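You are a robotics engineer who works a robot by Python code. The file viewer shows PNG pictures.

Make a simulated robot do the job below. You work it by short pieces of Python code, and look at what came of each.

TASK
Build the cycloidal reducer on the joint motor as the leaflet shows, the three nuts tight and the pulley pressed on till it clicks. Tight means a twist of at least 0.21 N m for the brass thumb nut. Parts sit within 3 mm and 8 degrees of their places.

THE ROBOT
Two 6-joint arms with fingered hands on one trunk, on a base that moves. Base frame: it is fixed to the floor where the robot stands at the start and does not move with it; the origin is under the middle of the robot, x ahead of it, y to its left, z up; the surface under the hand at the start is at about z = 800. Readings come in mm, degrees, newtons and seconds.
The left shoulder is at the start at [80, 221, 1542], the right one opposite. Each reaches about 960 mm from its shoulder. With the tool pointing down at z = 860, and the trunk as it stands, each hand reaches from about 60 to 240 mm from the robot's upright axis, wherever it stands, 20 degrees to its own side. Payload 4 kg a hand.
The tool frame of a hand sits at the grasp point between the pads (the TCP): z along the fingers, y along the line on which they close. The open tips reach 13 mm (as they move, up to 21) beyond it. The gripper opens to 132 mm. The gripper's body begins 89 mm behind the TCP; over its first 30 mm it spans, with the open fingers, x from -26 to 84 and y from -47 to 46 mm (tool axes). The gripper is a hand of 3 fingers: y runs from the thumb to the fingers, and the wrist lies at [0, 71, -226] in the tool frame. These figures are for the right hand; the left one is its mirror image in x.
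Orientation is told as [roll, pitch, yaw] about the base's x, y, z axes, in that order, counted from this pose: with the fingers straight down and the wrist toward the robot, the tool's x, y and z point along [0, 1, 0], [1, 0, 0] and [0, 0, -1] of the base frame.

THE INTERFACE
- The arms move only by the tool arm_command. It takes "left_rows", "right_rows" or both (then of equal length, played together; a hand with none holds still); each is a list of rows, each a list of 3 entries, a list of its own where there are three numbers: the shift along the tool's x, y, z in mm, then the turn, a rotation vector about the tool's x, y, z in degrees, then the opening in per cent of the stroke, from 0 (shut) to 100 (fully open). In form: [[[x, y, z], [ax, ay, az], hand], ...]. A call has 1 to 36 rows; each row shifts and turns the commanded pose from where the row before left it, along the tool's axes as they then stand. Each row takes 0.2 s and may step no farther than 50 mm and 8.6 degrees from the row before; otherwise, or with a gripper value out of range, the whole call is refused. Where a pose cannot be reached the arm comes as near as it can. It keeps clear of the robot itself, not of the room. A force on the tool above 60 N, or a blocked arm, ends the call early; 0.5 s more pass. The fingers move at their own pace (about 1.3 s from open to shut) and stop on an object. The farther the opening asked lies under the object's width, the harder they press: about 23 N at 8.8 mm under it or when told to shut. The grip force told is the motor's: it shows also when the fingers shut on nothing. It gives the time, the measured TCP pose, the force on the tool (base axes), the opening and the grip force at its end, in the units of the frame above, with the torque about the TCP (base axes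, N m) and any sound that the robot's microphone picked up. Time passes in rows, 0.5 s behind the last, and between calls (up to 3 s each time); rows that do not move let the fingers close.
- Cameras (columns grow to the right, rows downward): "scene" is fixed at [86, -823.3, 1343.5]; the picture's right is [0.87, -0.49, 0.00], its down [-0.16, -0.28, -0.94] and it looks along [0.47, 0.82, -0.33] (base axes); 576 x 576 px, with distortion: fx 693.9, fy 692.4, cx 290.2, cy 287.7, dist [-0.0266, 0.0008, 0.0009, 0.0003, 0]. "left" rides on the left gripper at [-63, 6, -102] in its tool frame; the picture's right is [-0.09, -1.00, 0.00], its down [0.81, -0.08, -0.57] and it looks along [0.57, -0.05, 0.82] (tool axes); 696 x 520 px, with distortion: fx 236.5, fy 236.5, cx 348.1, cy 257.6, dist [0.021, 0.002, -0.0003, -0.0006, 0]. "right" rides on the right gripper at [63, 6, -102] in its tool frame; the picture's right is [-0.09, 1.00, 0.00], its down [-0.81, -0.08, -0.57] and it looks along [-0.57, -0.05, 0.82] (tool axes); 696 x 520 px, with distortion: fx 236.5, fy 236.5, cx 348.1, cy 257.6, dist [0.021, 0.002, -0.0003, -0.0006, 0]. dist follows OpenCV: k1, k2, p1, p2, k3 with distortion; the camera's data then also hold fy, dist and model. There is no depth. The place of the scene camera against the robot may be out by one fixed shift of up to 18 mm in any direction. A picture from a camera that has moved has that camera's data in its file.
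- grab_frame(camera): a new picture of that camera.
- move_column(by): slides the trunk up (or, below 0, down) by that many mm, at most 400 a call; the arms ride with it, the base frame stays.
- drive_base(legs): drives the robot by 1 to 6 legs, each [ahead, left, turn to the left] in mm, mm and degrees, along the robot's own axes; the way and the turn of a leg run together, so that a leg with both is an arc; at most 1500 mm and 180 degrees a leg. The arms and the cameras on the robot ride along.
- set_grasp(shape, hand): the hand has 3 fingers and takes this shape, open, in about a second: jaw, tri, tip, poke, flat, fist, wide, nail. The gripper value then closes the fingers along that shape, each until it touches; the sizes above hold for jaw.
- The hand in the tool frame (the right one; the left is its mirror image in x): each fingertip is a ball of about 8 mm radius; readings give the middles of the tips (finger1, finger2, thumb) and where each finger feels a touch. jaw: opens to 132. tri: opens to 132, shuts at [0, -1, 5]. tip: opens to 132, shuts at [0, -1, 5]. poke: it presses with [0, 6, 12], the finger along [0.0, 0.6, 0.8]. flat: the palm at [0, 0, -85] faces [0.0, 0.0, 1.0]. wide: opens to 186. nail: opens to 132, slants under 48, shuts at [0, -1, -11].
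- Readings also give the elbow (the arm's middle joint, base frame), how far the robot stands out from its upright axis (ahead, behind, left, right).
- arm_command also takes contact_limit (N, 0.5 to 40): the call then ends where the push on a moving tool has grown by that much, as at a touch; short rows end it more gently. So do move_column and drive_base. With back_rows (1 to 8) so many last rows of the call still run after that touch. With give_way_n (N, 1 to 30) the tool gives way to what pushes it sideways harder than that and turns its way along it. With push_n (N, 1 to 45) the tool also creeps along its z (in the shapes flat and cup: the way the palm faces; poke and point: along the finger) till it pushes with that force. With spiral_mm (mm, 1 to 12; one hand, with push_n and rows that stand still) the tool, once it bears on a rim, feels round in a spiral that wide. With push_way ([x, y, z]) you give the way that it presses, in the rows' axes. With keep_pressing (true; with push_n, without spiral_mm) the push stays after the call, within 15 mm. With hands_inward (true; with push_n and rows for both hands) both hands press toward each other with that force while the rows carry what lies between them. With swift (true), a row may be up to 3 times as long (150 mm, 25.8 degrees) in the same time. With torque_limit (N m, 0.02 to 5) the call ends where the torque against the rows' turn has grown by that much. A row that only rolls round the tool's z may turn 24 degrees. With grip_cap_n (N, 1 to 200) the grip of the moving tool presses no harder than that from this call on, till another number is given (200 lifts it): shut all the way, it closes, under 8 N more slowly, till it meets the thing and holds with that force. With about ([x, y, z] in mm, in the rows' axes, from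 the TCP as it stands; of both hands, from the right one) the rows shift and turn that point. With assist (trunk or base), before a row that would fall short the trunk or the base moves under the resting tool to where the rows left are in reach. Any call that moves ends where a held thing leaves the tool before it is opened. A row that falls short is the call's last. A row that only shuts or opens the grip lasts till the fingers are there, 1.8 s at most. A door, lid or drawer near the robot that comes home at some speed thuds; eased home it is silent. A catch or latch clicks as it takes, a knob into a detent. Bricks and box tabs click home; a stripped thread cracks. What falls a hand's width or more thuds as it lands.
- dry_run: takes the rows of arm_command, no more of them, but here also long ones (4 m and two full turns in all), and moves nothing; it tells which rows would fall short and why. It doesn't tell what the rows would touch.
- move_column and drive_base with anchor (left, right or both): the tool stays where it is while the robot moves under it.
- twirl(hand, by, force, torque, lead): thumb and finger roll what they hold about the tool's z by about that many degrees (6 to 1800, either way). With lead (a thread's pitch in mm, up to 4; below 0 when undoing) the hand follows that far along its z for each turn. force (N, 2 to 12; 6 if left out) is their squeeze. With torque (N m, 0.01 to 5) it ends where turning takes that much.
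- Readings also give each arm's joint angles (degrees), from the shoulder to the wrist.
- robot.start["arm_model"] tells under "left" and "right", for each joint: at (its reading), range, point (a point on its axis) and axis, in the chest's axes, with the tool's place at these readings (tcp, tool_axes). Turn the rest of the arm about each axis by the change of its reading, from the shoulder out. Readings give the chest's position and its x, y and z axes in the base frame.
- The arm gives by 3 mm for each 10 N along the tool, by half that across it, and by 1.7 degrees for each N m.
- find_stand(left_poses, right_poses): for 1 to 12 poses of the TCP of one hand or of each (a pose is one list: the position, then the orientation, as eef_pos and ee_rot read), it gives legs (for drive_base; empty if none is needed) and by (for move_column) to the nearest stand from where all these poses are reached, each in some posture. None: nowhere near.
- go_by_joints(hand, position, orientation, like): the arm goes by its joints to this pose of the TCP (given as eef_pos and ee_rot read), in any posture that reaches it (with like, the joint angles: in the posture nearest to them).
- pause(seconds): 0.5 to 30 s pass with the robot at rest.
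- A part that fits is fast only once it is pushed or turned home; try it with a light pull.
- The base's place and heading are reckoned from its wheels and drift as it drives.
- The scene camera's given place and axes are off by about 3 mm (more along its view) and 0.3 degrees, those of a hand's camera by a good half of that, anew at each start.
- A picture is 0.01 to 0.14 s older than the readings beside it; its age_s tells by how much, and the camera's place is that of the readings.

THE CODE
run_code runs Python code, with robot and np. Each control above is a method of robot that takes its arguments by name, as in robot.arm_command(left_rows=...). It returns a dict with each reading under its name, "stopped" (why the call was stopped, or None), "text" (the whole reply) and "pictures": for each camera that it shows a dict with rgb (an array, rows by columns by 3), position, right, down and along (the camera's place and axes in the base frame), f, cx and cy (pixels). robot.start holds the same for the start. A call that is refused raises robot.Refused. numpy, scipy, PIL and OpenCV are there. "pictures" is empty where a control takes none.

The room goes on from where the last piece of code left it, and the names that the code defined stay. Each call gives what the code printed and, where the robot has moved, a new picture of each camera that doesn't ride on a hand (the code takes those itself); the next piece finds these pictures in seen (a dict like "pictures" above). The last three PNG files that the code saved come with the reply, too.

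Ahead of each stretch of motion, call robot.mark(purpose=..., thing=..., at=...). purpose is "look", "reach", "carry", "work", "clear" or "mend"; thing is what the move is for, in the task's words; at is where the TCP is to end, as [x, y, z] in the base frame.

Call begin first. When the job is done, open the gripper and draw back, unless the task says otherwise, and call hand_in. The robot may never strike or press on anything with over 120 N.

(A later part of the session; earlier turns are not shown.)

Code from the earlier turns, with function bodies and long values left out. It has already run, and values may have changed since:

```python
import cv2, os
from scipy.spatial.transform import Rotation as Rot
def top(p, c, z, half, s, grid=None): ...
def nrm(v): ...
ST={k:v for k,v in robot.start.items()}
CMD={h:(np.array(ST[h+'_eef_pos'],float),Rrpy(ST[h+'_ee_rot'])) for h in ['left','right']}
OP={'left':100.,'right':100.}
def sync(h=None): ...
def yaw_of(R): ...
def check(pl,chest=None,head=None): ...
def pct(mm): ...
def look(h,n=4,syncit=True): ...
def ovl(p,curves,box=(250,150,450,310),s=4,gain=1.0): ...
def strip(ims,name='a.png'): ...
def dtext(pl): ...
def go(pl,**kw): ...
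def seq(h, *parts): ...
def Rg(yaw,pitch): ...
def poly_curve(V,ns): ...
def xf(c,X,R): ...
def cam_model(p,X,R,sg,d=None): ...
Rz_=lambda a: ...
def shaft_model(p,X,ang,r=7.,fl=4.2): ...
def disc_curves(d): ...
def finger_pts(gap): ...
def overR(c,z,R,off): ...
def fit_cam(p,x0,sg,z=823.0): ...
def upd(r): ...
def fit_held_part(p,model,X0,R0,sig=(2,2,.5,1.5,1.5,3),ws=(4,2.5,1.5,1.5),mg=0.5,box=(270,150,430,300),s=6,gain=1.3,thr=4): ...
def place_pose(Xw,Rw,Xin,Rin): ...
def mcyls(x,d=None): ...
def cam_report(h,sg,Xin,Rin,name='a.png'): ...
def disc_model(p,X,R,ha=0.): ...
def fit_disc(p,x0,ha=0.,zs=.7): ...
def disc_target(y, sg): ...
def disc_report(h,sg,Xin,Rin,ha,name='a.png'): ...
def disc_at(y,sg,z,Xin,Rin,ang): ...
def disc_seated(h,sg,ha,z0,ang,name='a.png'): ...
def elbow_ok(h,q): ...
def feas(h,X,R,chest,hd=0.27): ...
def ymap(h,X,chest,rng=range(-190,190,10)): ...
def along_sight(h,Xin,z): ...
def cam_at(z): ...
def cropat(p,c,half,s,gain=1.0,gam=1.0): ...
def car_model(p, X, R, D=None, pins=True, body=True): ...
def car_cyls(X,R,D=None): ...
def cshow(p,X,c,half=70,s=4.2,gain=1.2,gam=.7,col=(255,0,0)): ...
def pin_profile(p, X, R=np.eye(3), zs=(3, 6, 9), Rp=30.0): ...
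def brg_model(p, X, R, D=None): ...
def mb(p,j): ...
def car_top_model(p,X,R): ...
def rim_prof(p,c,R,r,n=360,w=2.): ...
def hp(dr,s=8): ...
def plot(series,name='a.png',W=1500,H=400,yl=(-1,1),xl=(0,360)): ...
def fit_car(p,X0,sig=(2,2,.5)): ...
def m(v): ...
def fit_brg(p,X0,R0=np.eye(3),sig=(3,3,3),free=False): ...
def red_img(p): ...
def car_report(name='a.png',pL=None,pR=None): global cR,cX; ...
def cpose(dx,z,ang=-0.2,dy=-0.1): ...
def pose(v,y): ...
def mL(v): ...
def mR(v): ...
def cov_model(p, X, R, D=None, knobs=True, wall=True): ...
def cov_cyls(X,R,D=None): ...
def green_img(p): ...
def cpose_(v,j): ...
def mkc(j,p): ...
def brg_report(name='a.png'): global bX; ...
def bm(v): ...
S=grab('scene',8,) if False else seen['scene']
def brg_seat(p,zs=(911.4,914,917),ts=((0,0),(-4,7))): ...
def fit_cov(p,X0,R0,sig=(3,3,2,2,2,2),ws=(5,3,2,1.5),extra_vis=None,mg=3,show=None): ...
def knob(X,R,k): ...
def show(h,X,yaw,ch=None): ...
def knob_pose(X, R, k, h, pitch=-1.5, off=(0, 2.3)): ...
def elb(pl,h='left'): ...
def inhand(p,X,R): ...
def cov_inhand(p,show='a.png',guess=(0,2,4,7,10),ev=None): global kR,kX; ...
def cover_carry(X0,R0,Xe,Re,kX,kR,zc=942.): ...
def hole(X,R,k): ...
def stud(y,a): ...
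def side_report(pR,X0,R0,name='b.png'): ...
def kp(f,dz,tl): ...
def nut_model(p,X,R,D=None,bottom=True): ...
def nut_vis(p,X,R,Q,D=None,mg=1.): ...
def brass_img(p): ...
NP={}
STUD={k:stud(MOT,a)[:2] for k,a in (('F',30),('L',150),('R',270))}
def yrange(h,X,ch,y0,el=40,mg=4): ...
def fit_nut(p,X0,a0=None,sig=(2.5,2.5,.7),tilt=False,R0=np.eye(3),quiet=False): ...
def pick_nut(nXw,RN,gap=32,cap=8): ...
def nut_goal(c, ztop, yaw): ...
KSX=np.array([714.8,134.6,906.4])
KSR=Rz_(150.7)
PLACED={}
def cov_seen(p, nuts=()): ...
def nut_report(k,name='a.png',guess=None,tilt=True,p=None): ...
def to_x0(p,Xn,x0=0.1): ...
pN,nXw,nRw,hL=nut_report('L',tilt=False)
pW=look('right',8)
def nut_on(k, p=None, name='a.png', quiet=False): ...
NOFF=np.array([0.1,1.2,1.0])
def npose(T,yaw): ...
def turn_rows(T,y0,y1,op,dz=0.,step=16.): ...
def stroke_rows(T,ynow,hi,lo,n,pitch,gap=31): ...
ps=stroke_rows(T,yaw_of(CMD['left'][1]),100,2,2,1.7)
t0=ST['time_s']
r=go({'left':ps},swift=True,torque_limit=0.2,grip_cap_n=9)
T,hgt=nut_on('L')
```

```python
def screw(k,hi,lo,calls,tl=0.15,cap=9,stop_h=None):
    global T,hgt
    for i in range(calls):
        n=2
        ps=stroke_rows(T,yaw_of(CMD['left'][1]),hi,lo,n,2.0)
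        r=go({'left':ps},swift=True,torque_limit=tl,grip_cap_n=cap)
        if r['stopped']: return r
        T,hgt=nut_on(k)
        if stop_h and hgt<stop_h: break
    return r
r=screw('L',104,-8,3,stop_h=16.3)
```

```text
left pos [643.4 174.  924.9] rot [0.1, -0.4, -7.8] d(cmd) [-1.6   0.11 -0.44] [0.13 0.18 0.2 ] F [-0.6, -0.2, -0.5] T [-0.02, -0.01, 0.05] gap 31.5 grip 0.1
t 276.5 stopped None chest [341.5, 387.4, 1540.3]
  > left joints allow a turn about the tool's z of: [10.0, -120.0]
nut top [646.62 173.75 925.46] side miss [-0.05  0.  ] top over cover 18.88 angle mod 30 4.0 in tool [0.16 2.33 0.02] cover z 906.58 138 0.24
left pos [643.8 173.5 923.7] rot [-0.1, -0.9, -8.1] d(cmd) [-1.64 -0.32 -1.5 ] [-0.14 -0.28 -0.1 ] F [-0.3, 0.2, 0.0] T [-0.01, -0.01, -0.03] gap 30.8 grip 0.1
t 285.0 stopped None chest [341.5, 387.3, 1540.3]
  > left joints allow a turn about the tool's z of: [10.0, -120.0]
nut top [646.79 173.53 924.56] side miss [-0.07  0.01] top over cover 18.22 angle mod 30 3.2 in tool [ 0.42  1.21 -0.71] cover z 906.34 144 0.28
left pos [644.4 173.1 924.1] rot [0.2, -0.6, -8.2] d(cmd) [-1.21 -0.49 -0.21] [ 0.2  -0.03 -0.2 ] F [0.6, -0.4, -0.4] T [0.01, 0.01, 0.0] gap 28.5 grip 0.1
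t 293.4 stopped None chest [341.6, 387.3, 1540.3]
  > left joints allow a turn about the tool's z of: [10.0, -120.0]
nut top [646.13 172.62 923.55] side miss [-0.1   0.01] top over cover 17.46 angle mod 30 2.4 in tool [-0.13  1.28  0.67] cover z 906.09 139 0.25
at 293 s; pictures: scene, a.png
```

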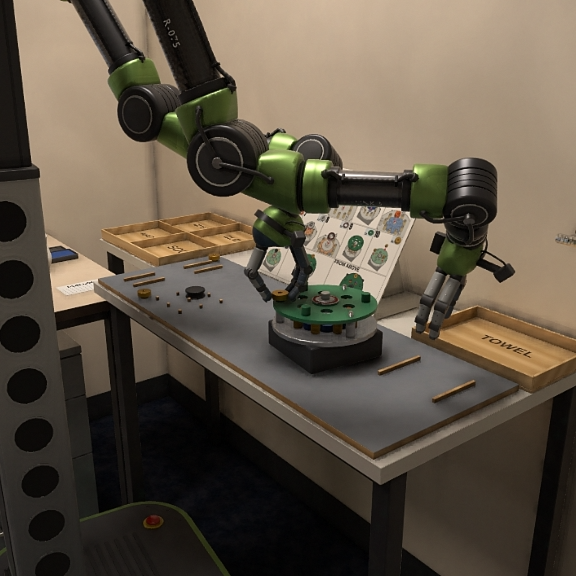

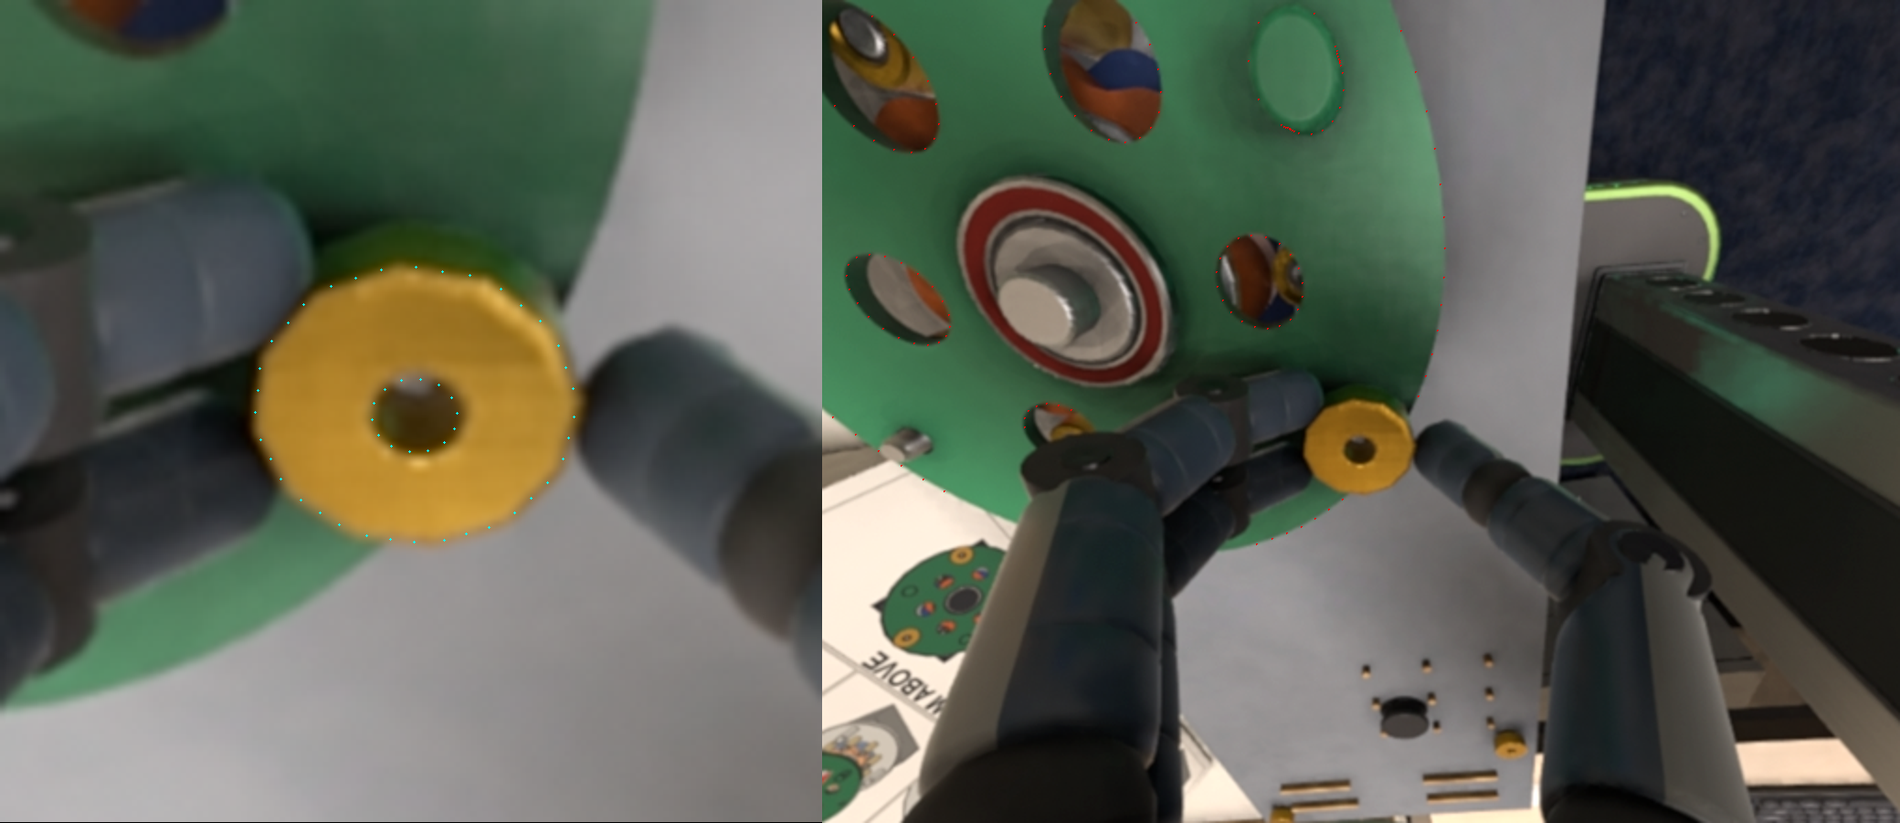

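```python
def screw(k,hi,lo,calls,tl=0.15,cap=9,stop_h=None):
    global T,hgt
    for i in range(calls):
        ps=stroke_rows(T,yaw_of(CMD['left'][1]),hi,lo,2,1.25,gap=32)
        r=go({'left':ps},swift=True,torque_limit=tl,grip_cap_n=cap)
        if r['stopped']: return r
        h0=hgt; T,hgt=nut_on(k)
        if (stop_h and hgt<stop_h) or h0-hgt<0.3: break
    return r
r=screw('L',104,-8,3)
if r['stopped']: print(r['text'])
```

```text
left pos [643.7 174.4 924.4] rot [0.2, -0.6, -7.8] d(cmd) [-1.27  1.71  0.64] [ 0.2  -0.03  0.2 ] F [0.7, 0.1, -0.3] T [0.02, -0.01, 0.0] gap 31.7 grip 0.3
t 301.6 stopped None chest [341.5, 387.4, 1540.3]
  > left joints allow a turn about the tool's z of: [10.0, -120.0]
nut top [646.72 173.86 922.84] side miss [-0.08  0.01] top over cover 16.71 angle mod 30 5.7 in tool [0.17 1.93 1.75] cover z 906.14 139 0.24
left pos [644.2 174.7 922.7] rot [-0.3, -0.9, -8.1] d(cmd) [-1.35  0.77 -0.35] [-0.34 -0.26 -0.1 ] F [0.0, 0.6, 0.2] T [0.02, 0.0, 0.0] gap 31.3 grip 0.0
t 310.1 stopped None chest [341.6, 387.3, 1540.3]
  > left joints allow a turn about the tool's z of: [10.0, -120.0]
nut top [646.56 174.75 921.73] side miss [-0.11  0.01] top over cover 15.71 angle mod 30 3.0 in tool [0.91 1.46 1.01] cover z 906.02 144 0.27
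left pos [641.3 175.3 921.9] rot [1.8, -1.3, 52.8] d(cmd) [0. 0. 0.] [0. 0. 0.] F [-7.7, 4.7, 6.9] T [0.08, -0.07, -0.17] gap 31.3 grip 5.8
t 311.5 stopped stopped in row 5 (left hand): the torque grew by the amount asked; the commanded pose is now the measured one chest [341.6, 388.5, 1541.1]
  > left joints allow a turn about the tool's z of: [70.0, -60.0]
  > stopped in row 5 (left hand): the torque grew by the amount asked; the commanded pose is now the measured one
time_s: 311.5
left_eef_pos: [641.3, 175.3, 921.9]
left_ee_rot: [1.8, -1.3, 52.8]
left_ft_force: [-7.7, 4.7, 6.9]
left_wrist_torque: [0.08, -0.07, -0.17]
left_finger_gap: 31.3
left_gripper_force: 5.8
left_shape: tip
left_fingertips: [[-10.9, 21.8, 4.7], [12.5, 20.0, 3.7], [-0.7, -24.4, 3.1]]
left_touch: [[-15.2, 19.9, 12.8], -, [-5.9, -26.7, 14.5]]
left_joint angles: [-55.7, 14.0, 0.0, 76.1, 37.6, -80.1, 105.4]
left_elbow: [489.6, 509.4, 1184.1]
right_eef_pos: [803.7, -60.1, 924.1]
right_ee_rot: [-13.7, -0.9, -150.2]
right_ft_force: [-0.3, -0.3, 0.0]
right_wrist_torque: [0.01, 0.02, -0.03]
right_finger_gap: 69.9
right_gripper_force: 0.0
right_shape: tip
right_fingertips: [[11.8, 43.5, 4.8], [-12.2, 42.9, 5.0], [-0.4, -42.5, 3.8]]
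right_joint angles: [41.7, 13.6, 0.0, 76.2, 41.0, -88.0, 112.9]
right_elbow: [513.2, 88.7, 1187.2]
left joints allow a turn about the tool's z of: [70.0, -60.0]
trunk travel left (down, up): [-793.0, 47.0]
robot x, y, heading: [335.0, 391.3, 0.4]
stands out: [538.0, 290.0, 317.0, 600.0]
chest position: [341.6, 388.5, 1541.1]
chest axes: [[1.0, 0.0062, -0.0021], [-0.0062, 1.0, 0.002], [0.0021, -0.002, 1.0]]
stopped in row 5 (left hand): the torque grew by the amount asked; the commanded pose is now the measured one
at 312 s; pictures: scene, a.png
```

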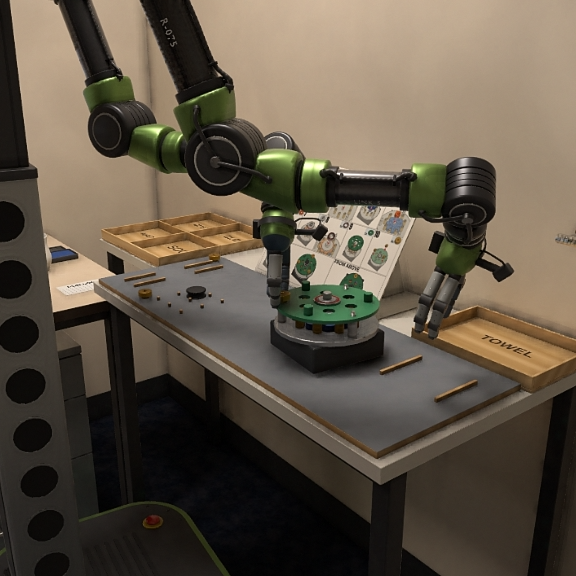

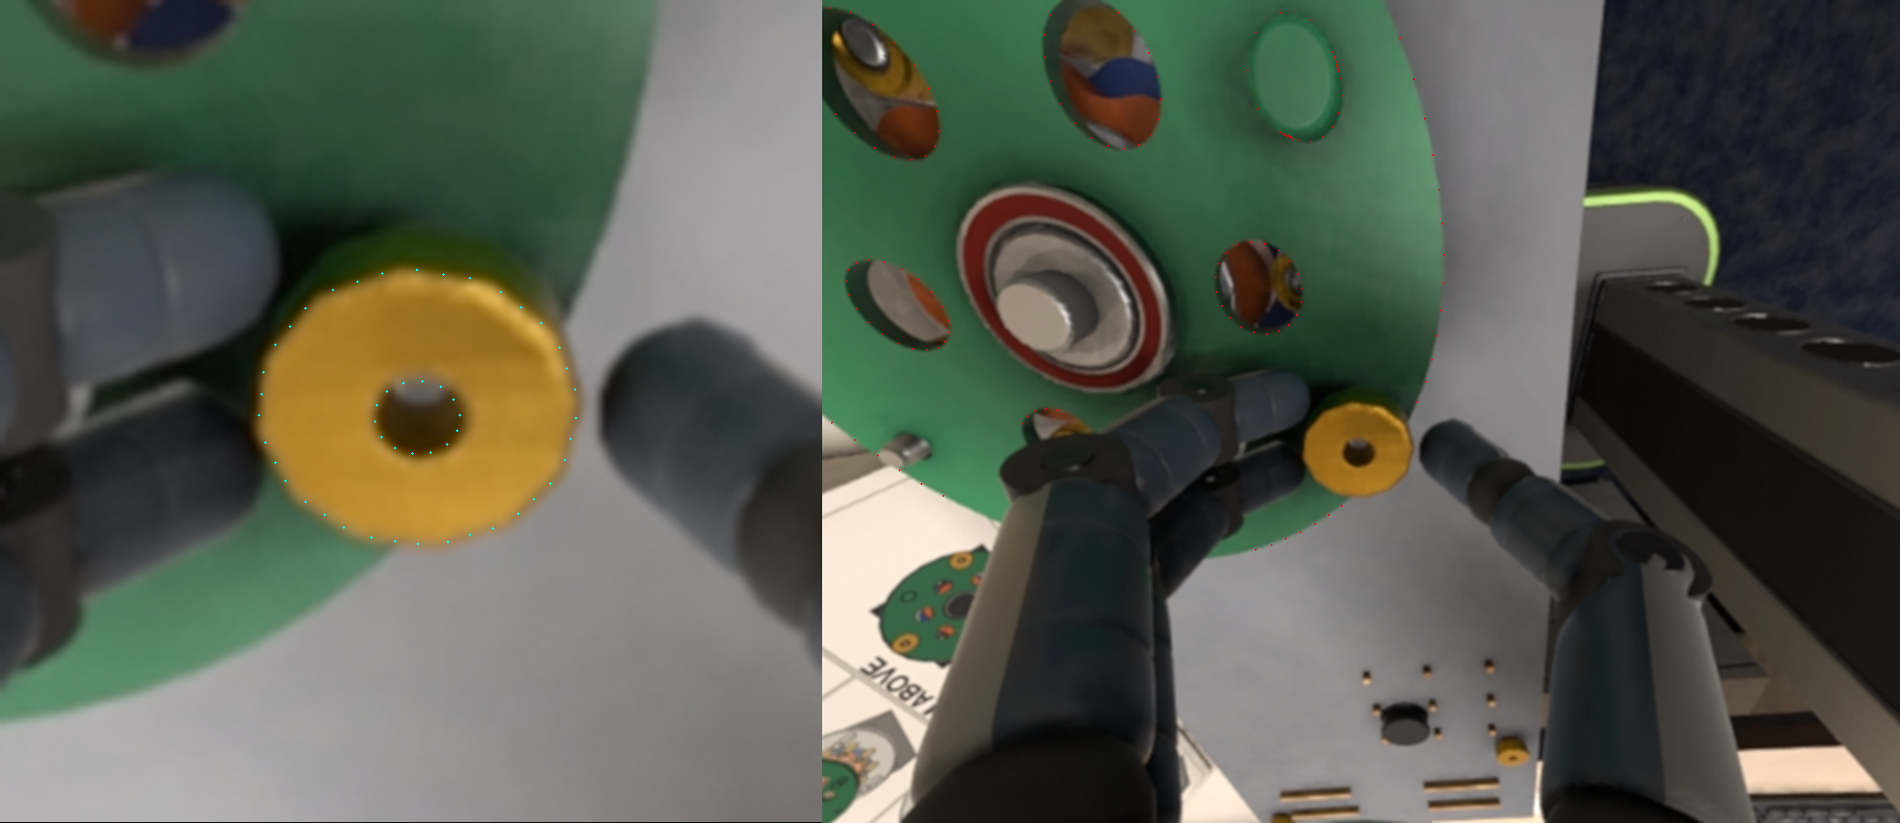

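```python
S1=seen['scene']; print({k:(np.round(S1[k],4) if k!='rgb' else None) for k in S1 if k in('position','right','down','along','f','cx','cy')}); print({k:np.round(S[k],4) for k in('position','right','down','along')})
def shift(a,b,box):
    A=cv2.cvtColor(a[box[1]:box[3],box[0]:box[2]],cv2.COLOR_RGB2GRAY).astype(np.float32); B=cv2.cvtColor(b[box[1]:box[3],box[0]:box[2]],cv2.COLOR_RGB2GRAY).astype(np.float32)
    M=np.eye(2,3,dtype=np.float32); cc,M=cv2.findTransformECC(A,B,M,cv2.MOTION_TRANSLATION,(3,100,1e-6),None,5); return np.round(M[:,2],2),round(cc,3)
for nm,box in dict(column=(0,200,60,560),base=(110,495,220,570),table=(340,430,430,520),towel=(470,320,570,390),wall=(545,222,576,255),desk=(45,235,95,300),drawers=(62,330,95,480),floorwall=(420,480,560,560),motorbase=(265,340,390,380)).items():
    try: print(nm,shift(S['rgb'],S1['rgb'],box))
    except Exception as e: print(nm,'fail')
S2=robot.grab_frame(camera='scene')['pictures']['scene']; print(shift(S['rgb'],S2['rgb'],(340,430,430,520)))
pN=look('left',6); T,hgt=nut_on('L',pN)
```

```text
{'position': array([  86. , -823.3, 1343.5]), 'right': array([ 0.87, -0.49,  0.  ]), 'down': array([-0.16, -0.28, -0.94]), 'along': array([ 0.47,  0.82, -0.33]), 'f': np.float64(693.9), 'cx': np.float64(290.2), 'cy': np.float64(287.7)}
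{'position': array([  86. , -823.3, 1343.5]), 'right': array([ 0.87, -0.49,  0.  ]), 'down': array([-0.16, -0.28, -0.94]), 'along': array([ 0.47,  0.82, -0.33])}
column (array([-0.46,  0.26], dtype=float32), 0.997)
base (array([-0.3 , -0.15], dtype=float32), 0.931)
table (array([0.5 , 0.17], dtype=float32), 0.954)
towel (array([ 0.28, -0.04], dtype=float32), 0.973)
wall (array([ 0.81, -0.22], dtype=float32), 0.745)
desk (array([-0.31,  0.03], dtype=float32), 0.995)
drawers (array([-0.01,  0.02], dtype=float32), 0.999)
floorwall (array([ 0.03, -0.15], dtype=float32), 0.999)
motorbase (array([ 1.54, -0.5 ], dtype=float32), 0.955)
(array([0.49, 0.16], dtype=float32), 0.954)
nut top [648.89 171.45 934.81] side miss [-0.12 -0.18] top over cover 28.82 angle mod 30 7.1 in tool [ -7.83   1.96 -14.1 ] cover z 906.0 130 0.22
at 312 s; pictures: a.png
```

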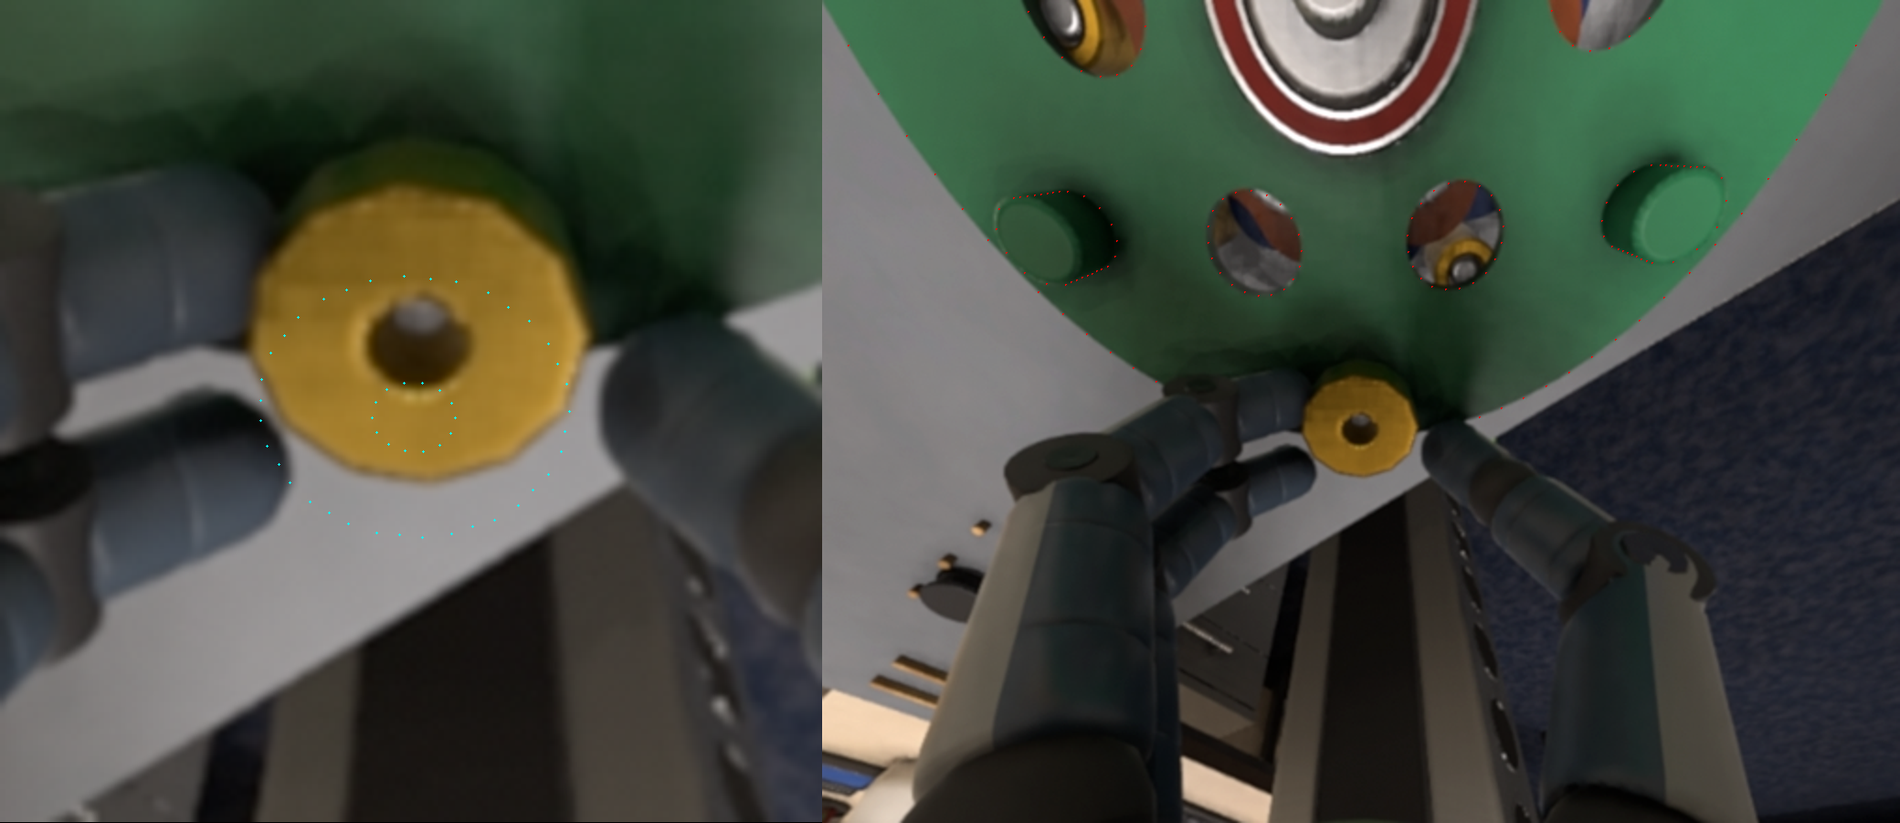

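```python
def nut_on(k,p=None,name='a.png',h0=None):
    global KSX,KSR
    p=p or look('left',6); h0=hgt if h0 is None else h0
    g=hole(KSX,KSR,'LRF'.index(k)); oth=[v for kk,v in PLACED.items() if kk!=k]
    X,R,H,inf,Q=cov_seen(p,[g+[0,0,h0]]+oth)
    Xn,Rn,a=fit_nut(p,H[k]+[0,0,h0-.3]+1.5*nrm(H[k]-p['position']),sig=(2.5,2.5,2.5),quiet=True)
    o=p['position']; d=Xn-o; t=((H[k]-o)[:2]@d[:2])/(d[:2]@d[:2]); T=o+d*t; ang=Rot.from_matrix(Rn).as_euler('ZYX',degrees=True)[0]%30
    print('nut top',T,'miss',(T-H[k])[:2],'top over cover',round(T[2]-X[2],2),'angle mod 30',round(ang,1),'in tool',p['R'].T@(T-p['X']),'cover',X,round(Rot.from_matrix(R).as_euler('ZYX',degrees=True)[0],2),inf['n'],inf['med'])
    KSX=np.r_[X[:2],906.4]; KSR=R
    strip([a,ovl(p,[(Q,(255,0,0))],(60,0,636,440),2.05,1.2)],name)
    return np.r_[(T[:2]+H[k][:2])/2,T[2]],T[2]-X[2]
hgt=15.7
T,hgt=nut_on('L',pN); T,hgt=nut_on('L',pN)
X,R=CMD['left']; y0=yaw_of(R); O=pct(33)
ps=[(X+[0,0,2.5],R,O),(*npose(T+[0,0,4],y0),O)]+turn_rows(T+[0,0,4],y0,102,O,step=13)
robot.mark(purpose='mend',thing='brass thumb nut',at=[float(v) for v in ps[-1][0]])
r=go({'left':ps},swift=True)
T,hgt=nut_on('L')
S2=robot.grab_frame(camera='scene')['pictures']['scene']
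for nm,box in dict(table=(340,430,430,520),towel=(470,320,570,390),motorbase=(265,345,390,380),stick=(425,370,485,410)).items(): print(nm,shift(S['rgb'],S2['rgb'],box))
```

```text
nut top [648.96 171.55 923.6 ] miss [-0.06 -0.08] top over cover 17.6 angle mod 30 2.6 in tool [-8.17  1.83 -2.88] cover [717.41 132.59 906.  ] 150.28 130 0.22
nut top [649.02 171.57 923.68] miss [-0.04 -0.06] top over cover 17.69 angle mod 30 3.0 in tool [-8.2   1.88 -2.97] cover [717.43 132.55 905.99] 150.25 133 0.25
left pos [650.  171.1 929.5] rot [-0.3, 0.0, 100.1] d(cmd) [0.61 0.67 0.83] [-0.53 -0.41 -1.9 ] F [0.0, 0.4, 0.1] T [0.0, 0.03, 0.0] gap 32.3 grip 0.0
t 314.0 stopped None chest [340.0, 388.5, 1539.4]
  > left joints allow a turn about the tool's z of: [120.0, -10.0]
nut top [649.5  172.62 923.53] miss [-0.15  0.59] top over cover 17.14 angle mod 30 3.3 in tool [0.73 1.43 5.16] cover [718.51 133.82 906.39] 150.98 164 0.24
table (array([0.44, 0.16], dtype=float32), 0.954)
towel (array([ 0.25, -0.05], dtype=float32), 0.973)
motorbase (array([ 1.67, -0.87], dtype=float32), 0.945)
stick (array([ 2.34, -0.63], dtype=float32), 0.836)
at 314 s; pictures: scene, a.png
```

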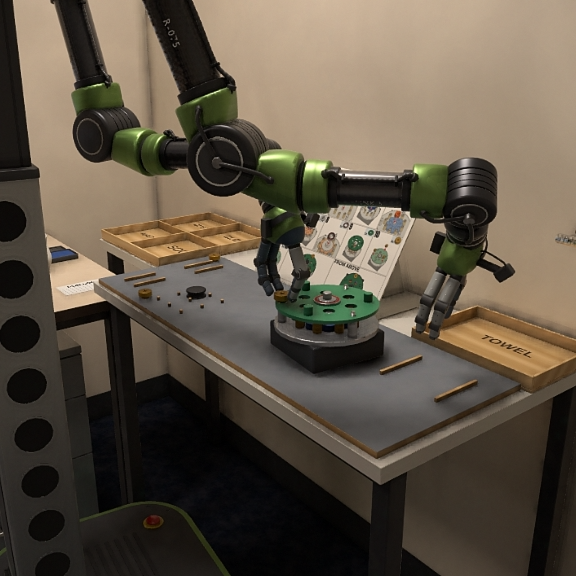

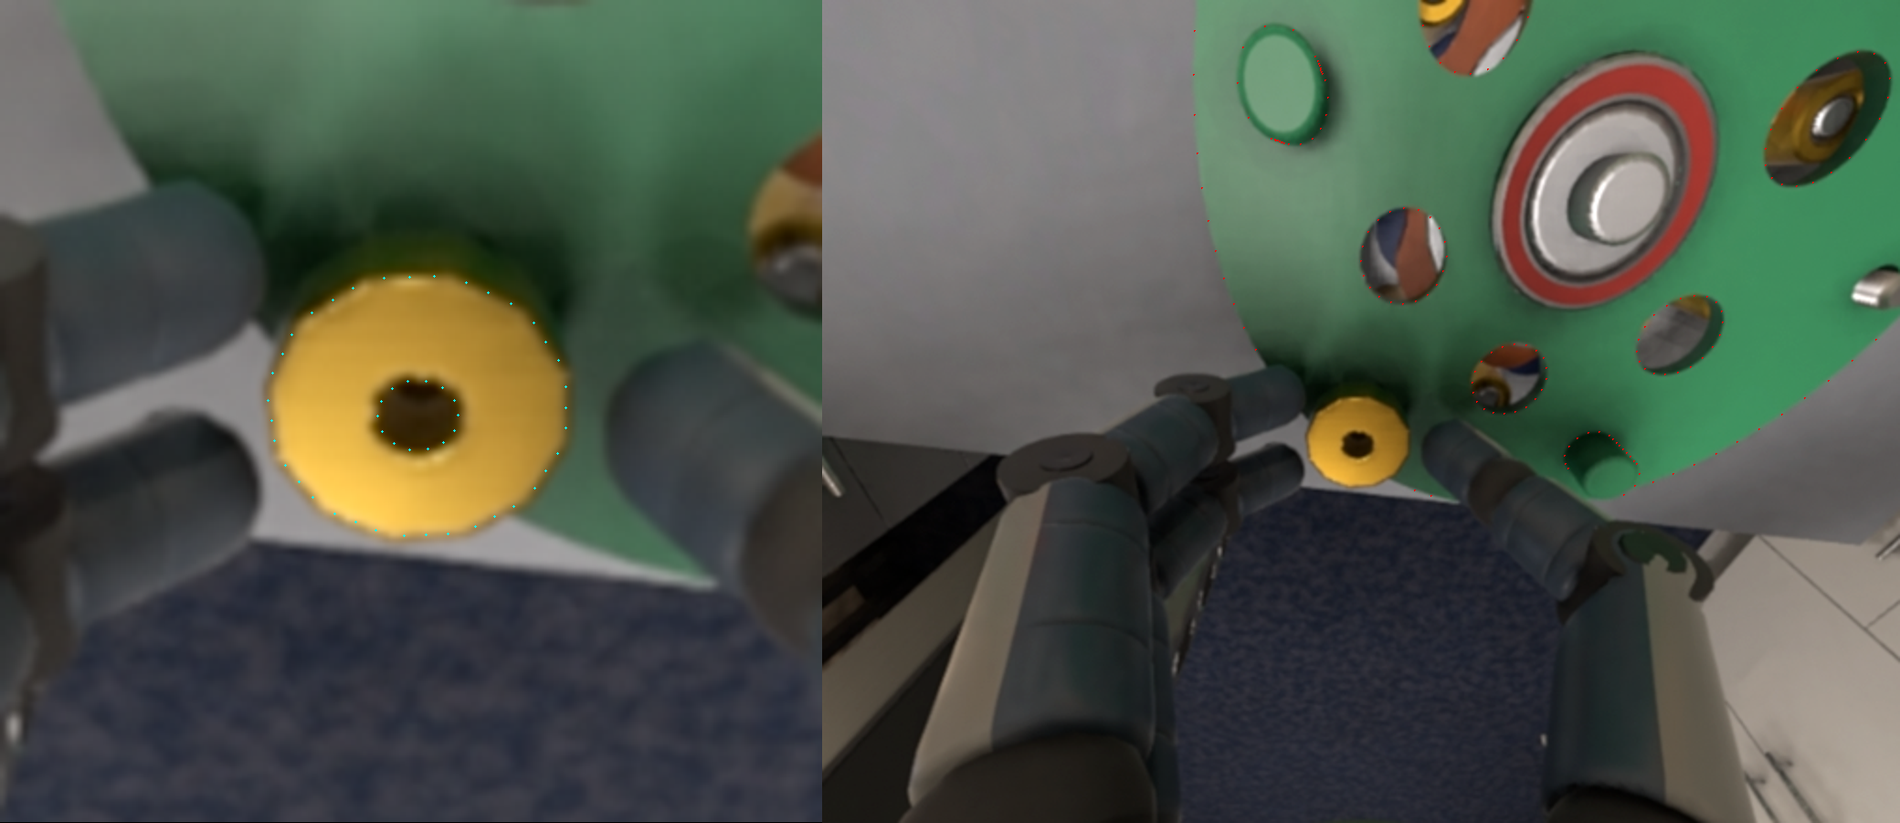

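```python
NOFF=np.array([0.1,1.2,1.4])
def fwd(T,hi,lo,cap=13,tl=0.2,step=12):
    ps=[(*npose(T,hi),OP['left']),(*npose(T,hi),0.)]+turn_rows(T,hi,lo,0.,-1.25*(hi-lo)/360,step=step)
    return go({'left':ps},swift=True,torque_limit=tl,grip_cap_n=cap)
def back(T,hi,gap=33,step=16):
    X,R=CMD['left']; O=pct(gap); y0=yaw_of(R)
    ps=[(X,R,O),(*npose(T+[0,0,3.5],y0+3),O)]+turn_rows(T+[0,0,3.5],y0+3,hi,O,step=step)
    return go({'left':ps},swift=True)
T[2]=KSX[2]+16.6
robot.mark(purpose='work',thing='brass thumb nut',at=[float(v) for v in npose(T,0)[0]])
r=fwd(T,102,-6); print(ST['left_touch'],ST['left_fingertips'])
T,hgt=nut_on('L')
```

```text
left pos [647.6 172.9 924. ] rot [-0.1, -0.1, -5.9] d(cmd) [-0.76  0.55 -0.01] [-0.05  0.51  0.1 ] F [0.8, 3.1, 0.2] T [0.02, 0.0, 0.22] gap 20.9 grip 12.6
t 317.6 stopped None chest [341.7, 389.3, 1540.7]
  > left joints allow a turn about the tool's z of: [10.0, -110.0]
[[-7.1, 14.0, 5.8], [7.4, 12.4, 4.5], [-0.2, -12.6, 3.0]] [[-11.8, 18.9, 4.8], [11.8, 16.3, 3.9], [-0.4, -18.1, 2.3]]
nut top [648.99 171.6  922.99] miss [-0.67  0.02] top over cover 16.16 angle mod 30 6.0 in tool [-1.12  1.95  1.21] cover [718.37 133.11 906.83] 150.75 125 0.25
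at 318 s; pictures: scene, a.png
```

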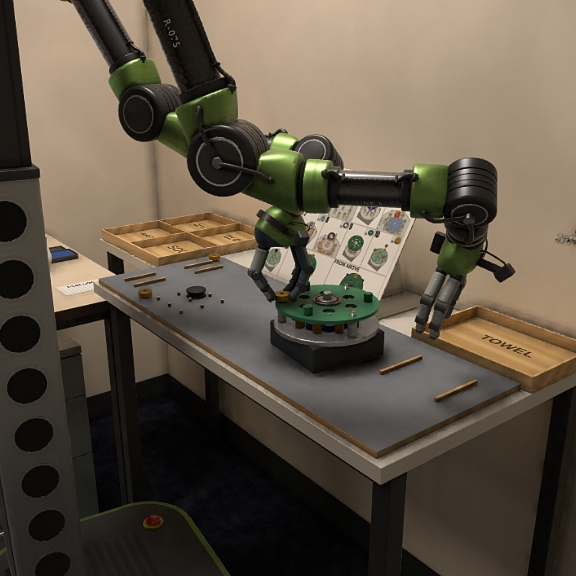

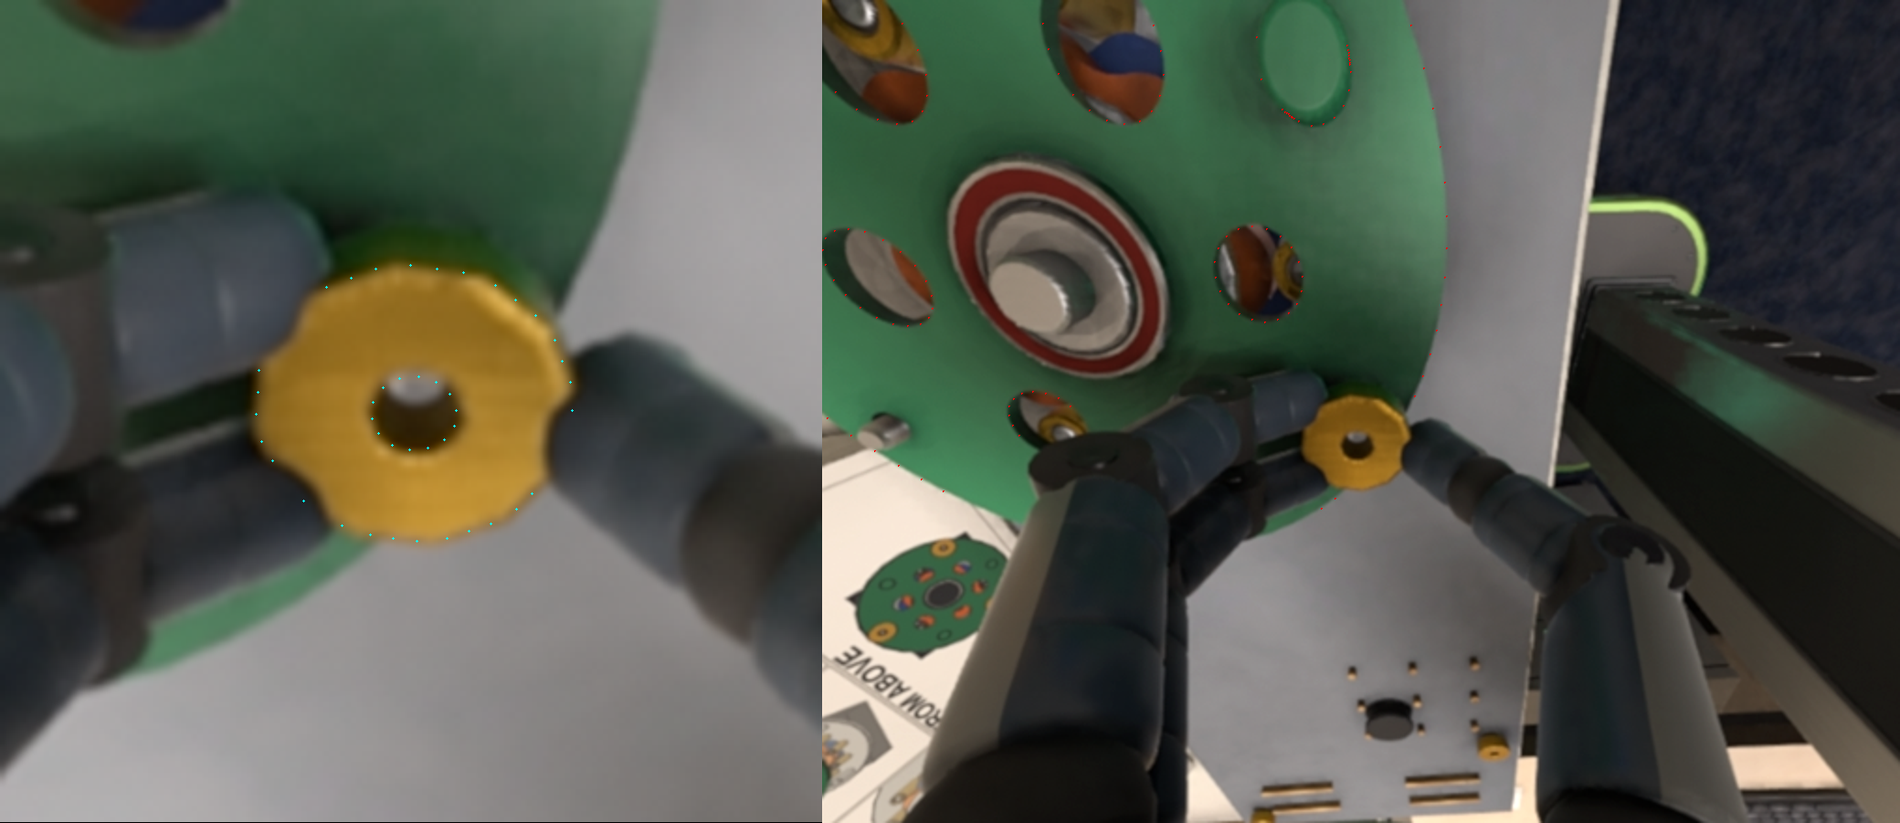

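```python
def snug(deg,tl,cap=20,step=1.6):
    X,R=CMD['left']; c=X+R@NOFF; n=int(np.ceil(deg/step))
    ps=[(X,R,0.)]+[(c-Rz_(-deg*i/n)@R@NOFF,Rz_(-deg*i/n)@R,0.) for i in range(1,n+1)]
    r=go({'left':ps},torque_limit=tl,grip_cap_n=cap); return r
r=snug(8,0.09)
T,hgt=nut_on('L')
```

```text
left pos [647.9 173.1 923.9] rot [0.1, -0.1, -13.5] d(cmd) [ 0.72  0.01 -0.29] [ 0.2  -0.04  0.44] F [-0.6, 2.9, -0.5] T [0.02, 0.03, 0.31] gap 20.9 grip 19.8
t 319.1 stopped None chest [341.5, 389.4, 1540.7]
  > left joints allow a turn about the tool's z of: [10.0, -120.0]
nut top [650.02 172.37 922.76] miss [-0.71  0.12] top over cover 16.26 angle mod 30 0.2 in tool [-1.12  1.92  1.08] cover [719.44 133.76 906.49] 150.75 139 0.3
at 319 s; pictures: scene, a.png
```

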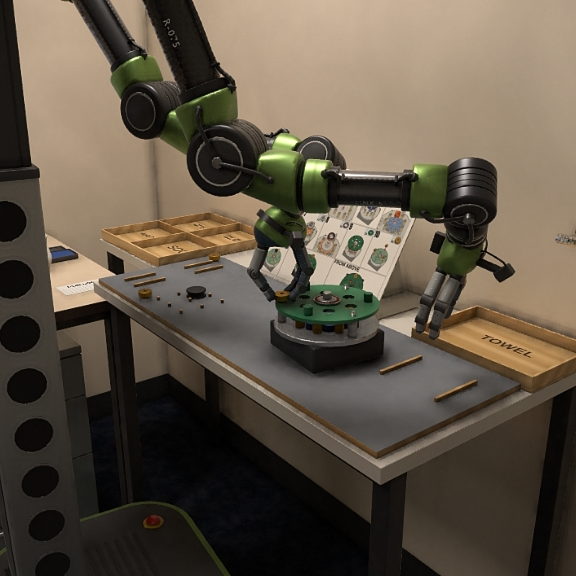

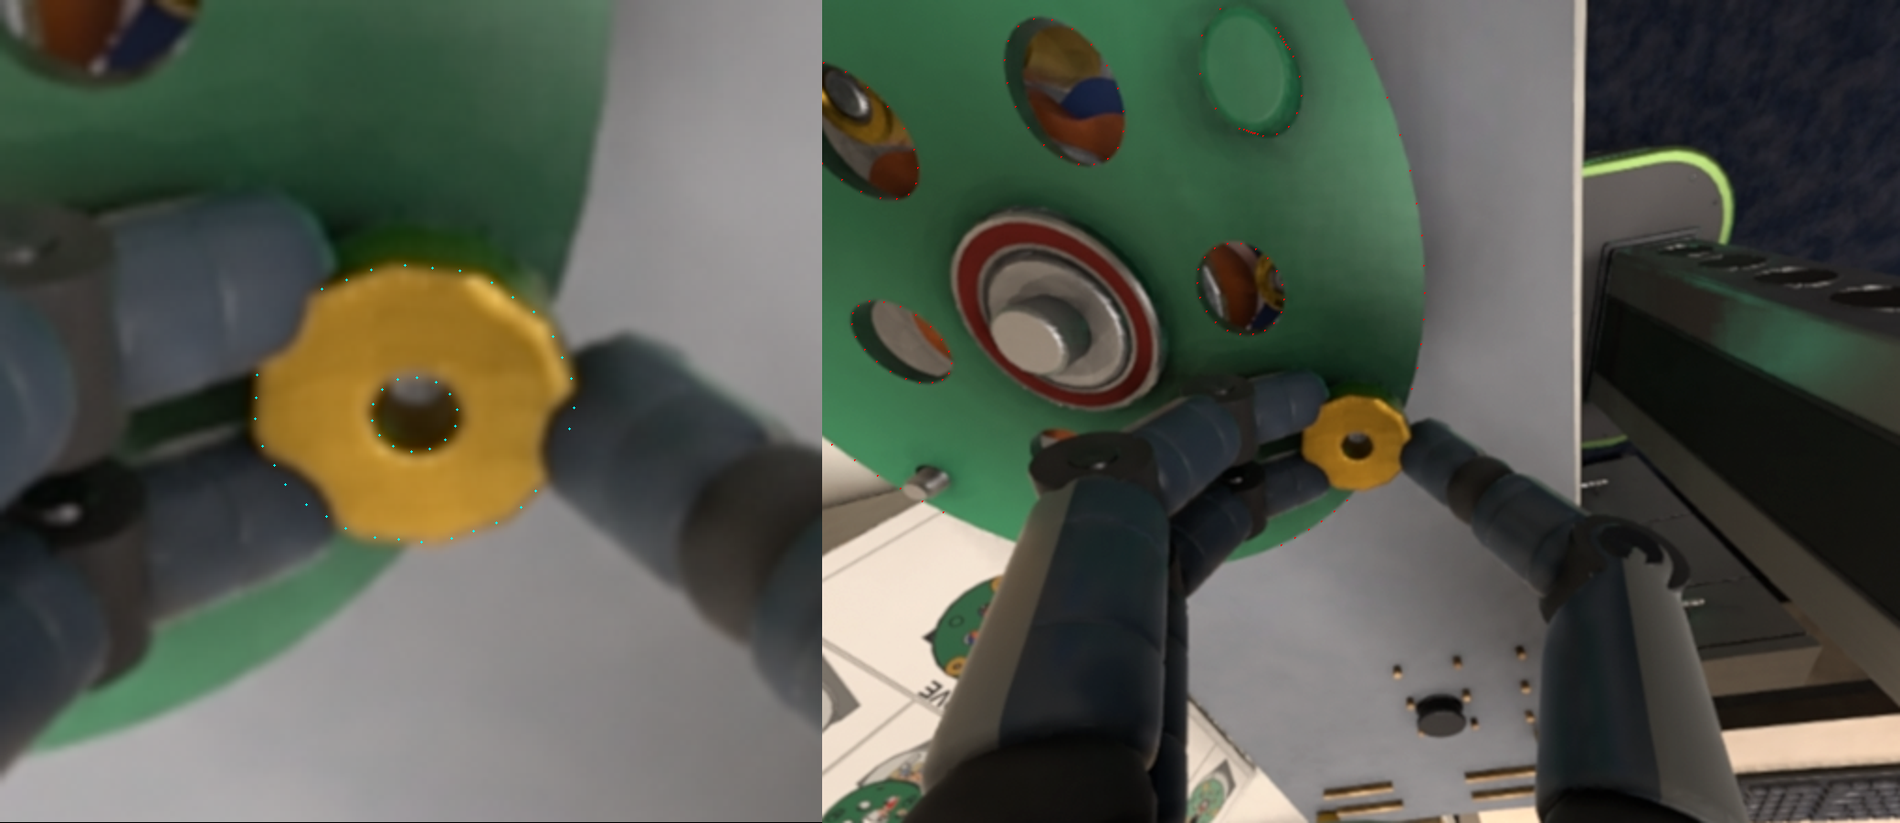

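```python
PLACED['L']=T.copy(); X,R=CMD['left']; RN=Rg(40,-1.3); XN=overR(NP['n2'][:2]+[2.5,-1],849,RN,(0,1.1))
pl=seq('left',('grip',pct(33)),('path',[(X+[0,3,32],Rg(-3,-1),None),([590,370,925],Rg(28,-1),None),(XN+[5,-14,28],RN,None),(XN,RN,None)],dict(v=46,blend=30)))
check(pl); print(elb(pl))
robot.mark(purpose='reach',thing='brass thumb nut',at=[float(v) for v in XN])
r=go(pl,grip_cap_n=10)
pN=look('left',6); nXw,nRw,a=fit_nut(pN,NP['n2'][:3]+[2.5,-1,0])
pW=look('right',10); strip([a,cropat(pW,[*T[:2],912],28,16,1.4,.8)[0]]); top(pN,nXw[:2],811.4,60,7,10).save('b.png')
```

```text
left 13 margins [2, 2, 1, 2, 3, 6, 8, 10, 10, 10, 9, 9, 10] end q [  -1.4   -31.17  106.16   25.18 -104.87   41.06]
[176, 171, 159, 136, 119, 111, 111, 114, 116, 112, 87, 64, 57]
left pos [527.4 565.7 848. ] rot [-0.4, -1.5, 39.1] d(cmd) [ 2.98  0.74 -1.  ] [-0.18 -0.41 -0.91] F [-0.2, 0.2, 0.3] T [-0.03, 0.01, 0.01] gap 33.4 grip 0.1
t 323.5 stopped None chest [339.6, 390.0, 1540.3]
  > left joints allow a turn about the tool's z of: [60.0, -100.0]
nut [524.51 567.16 826.5   17.29] 47 0.08 in tool [ 3.92 -2.37 20.86] axis [-0.01  0.03 -1.  ]
at 324 s; pictures: scene, a.png, b.png
```

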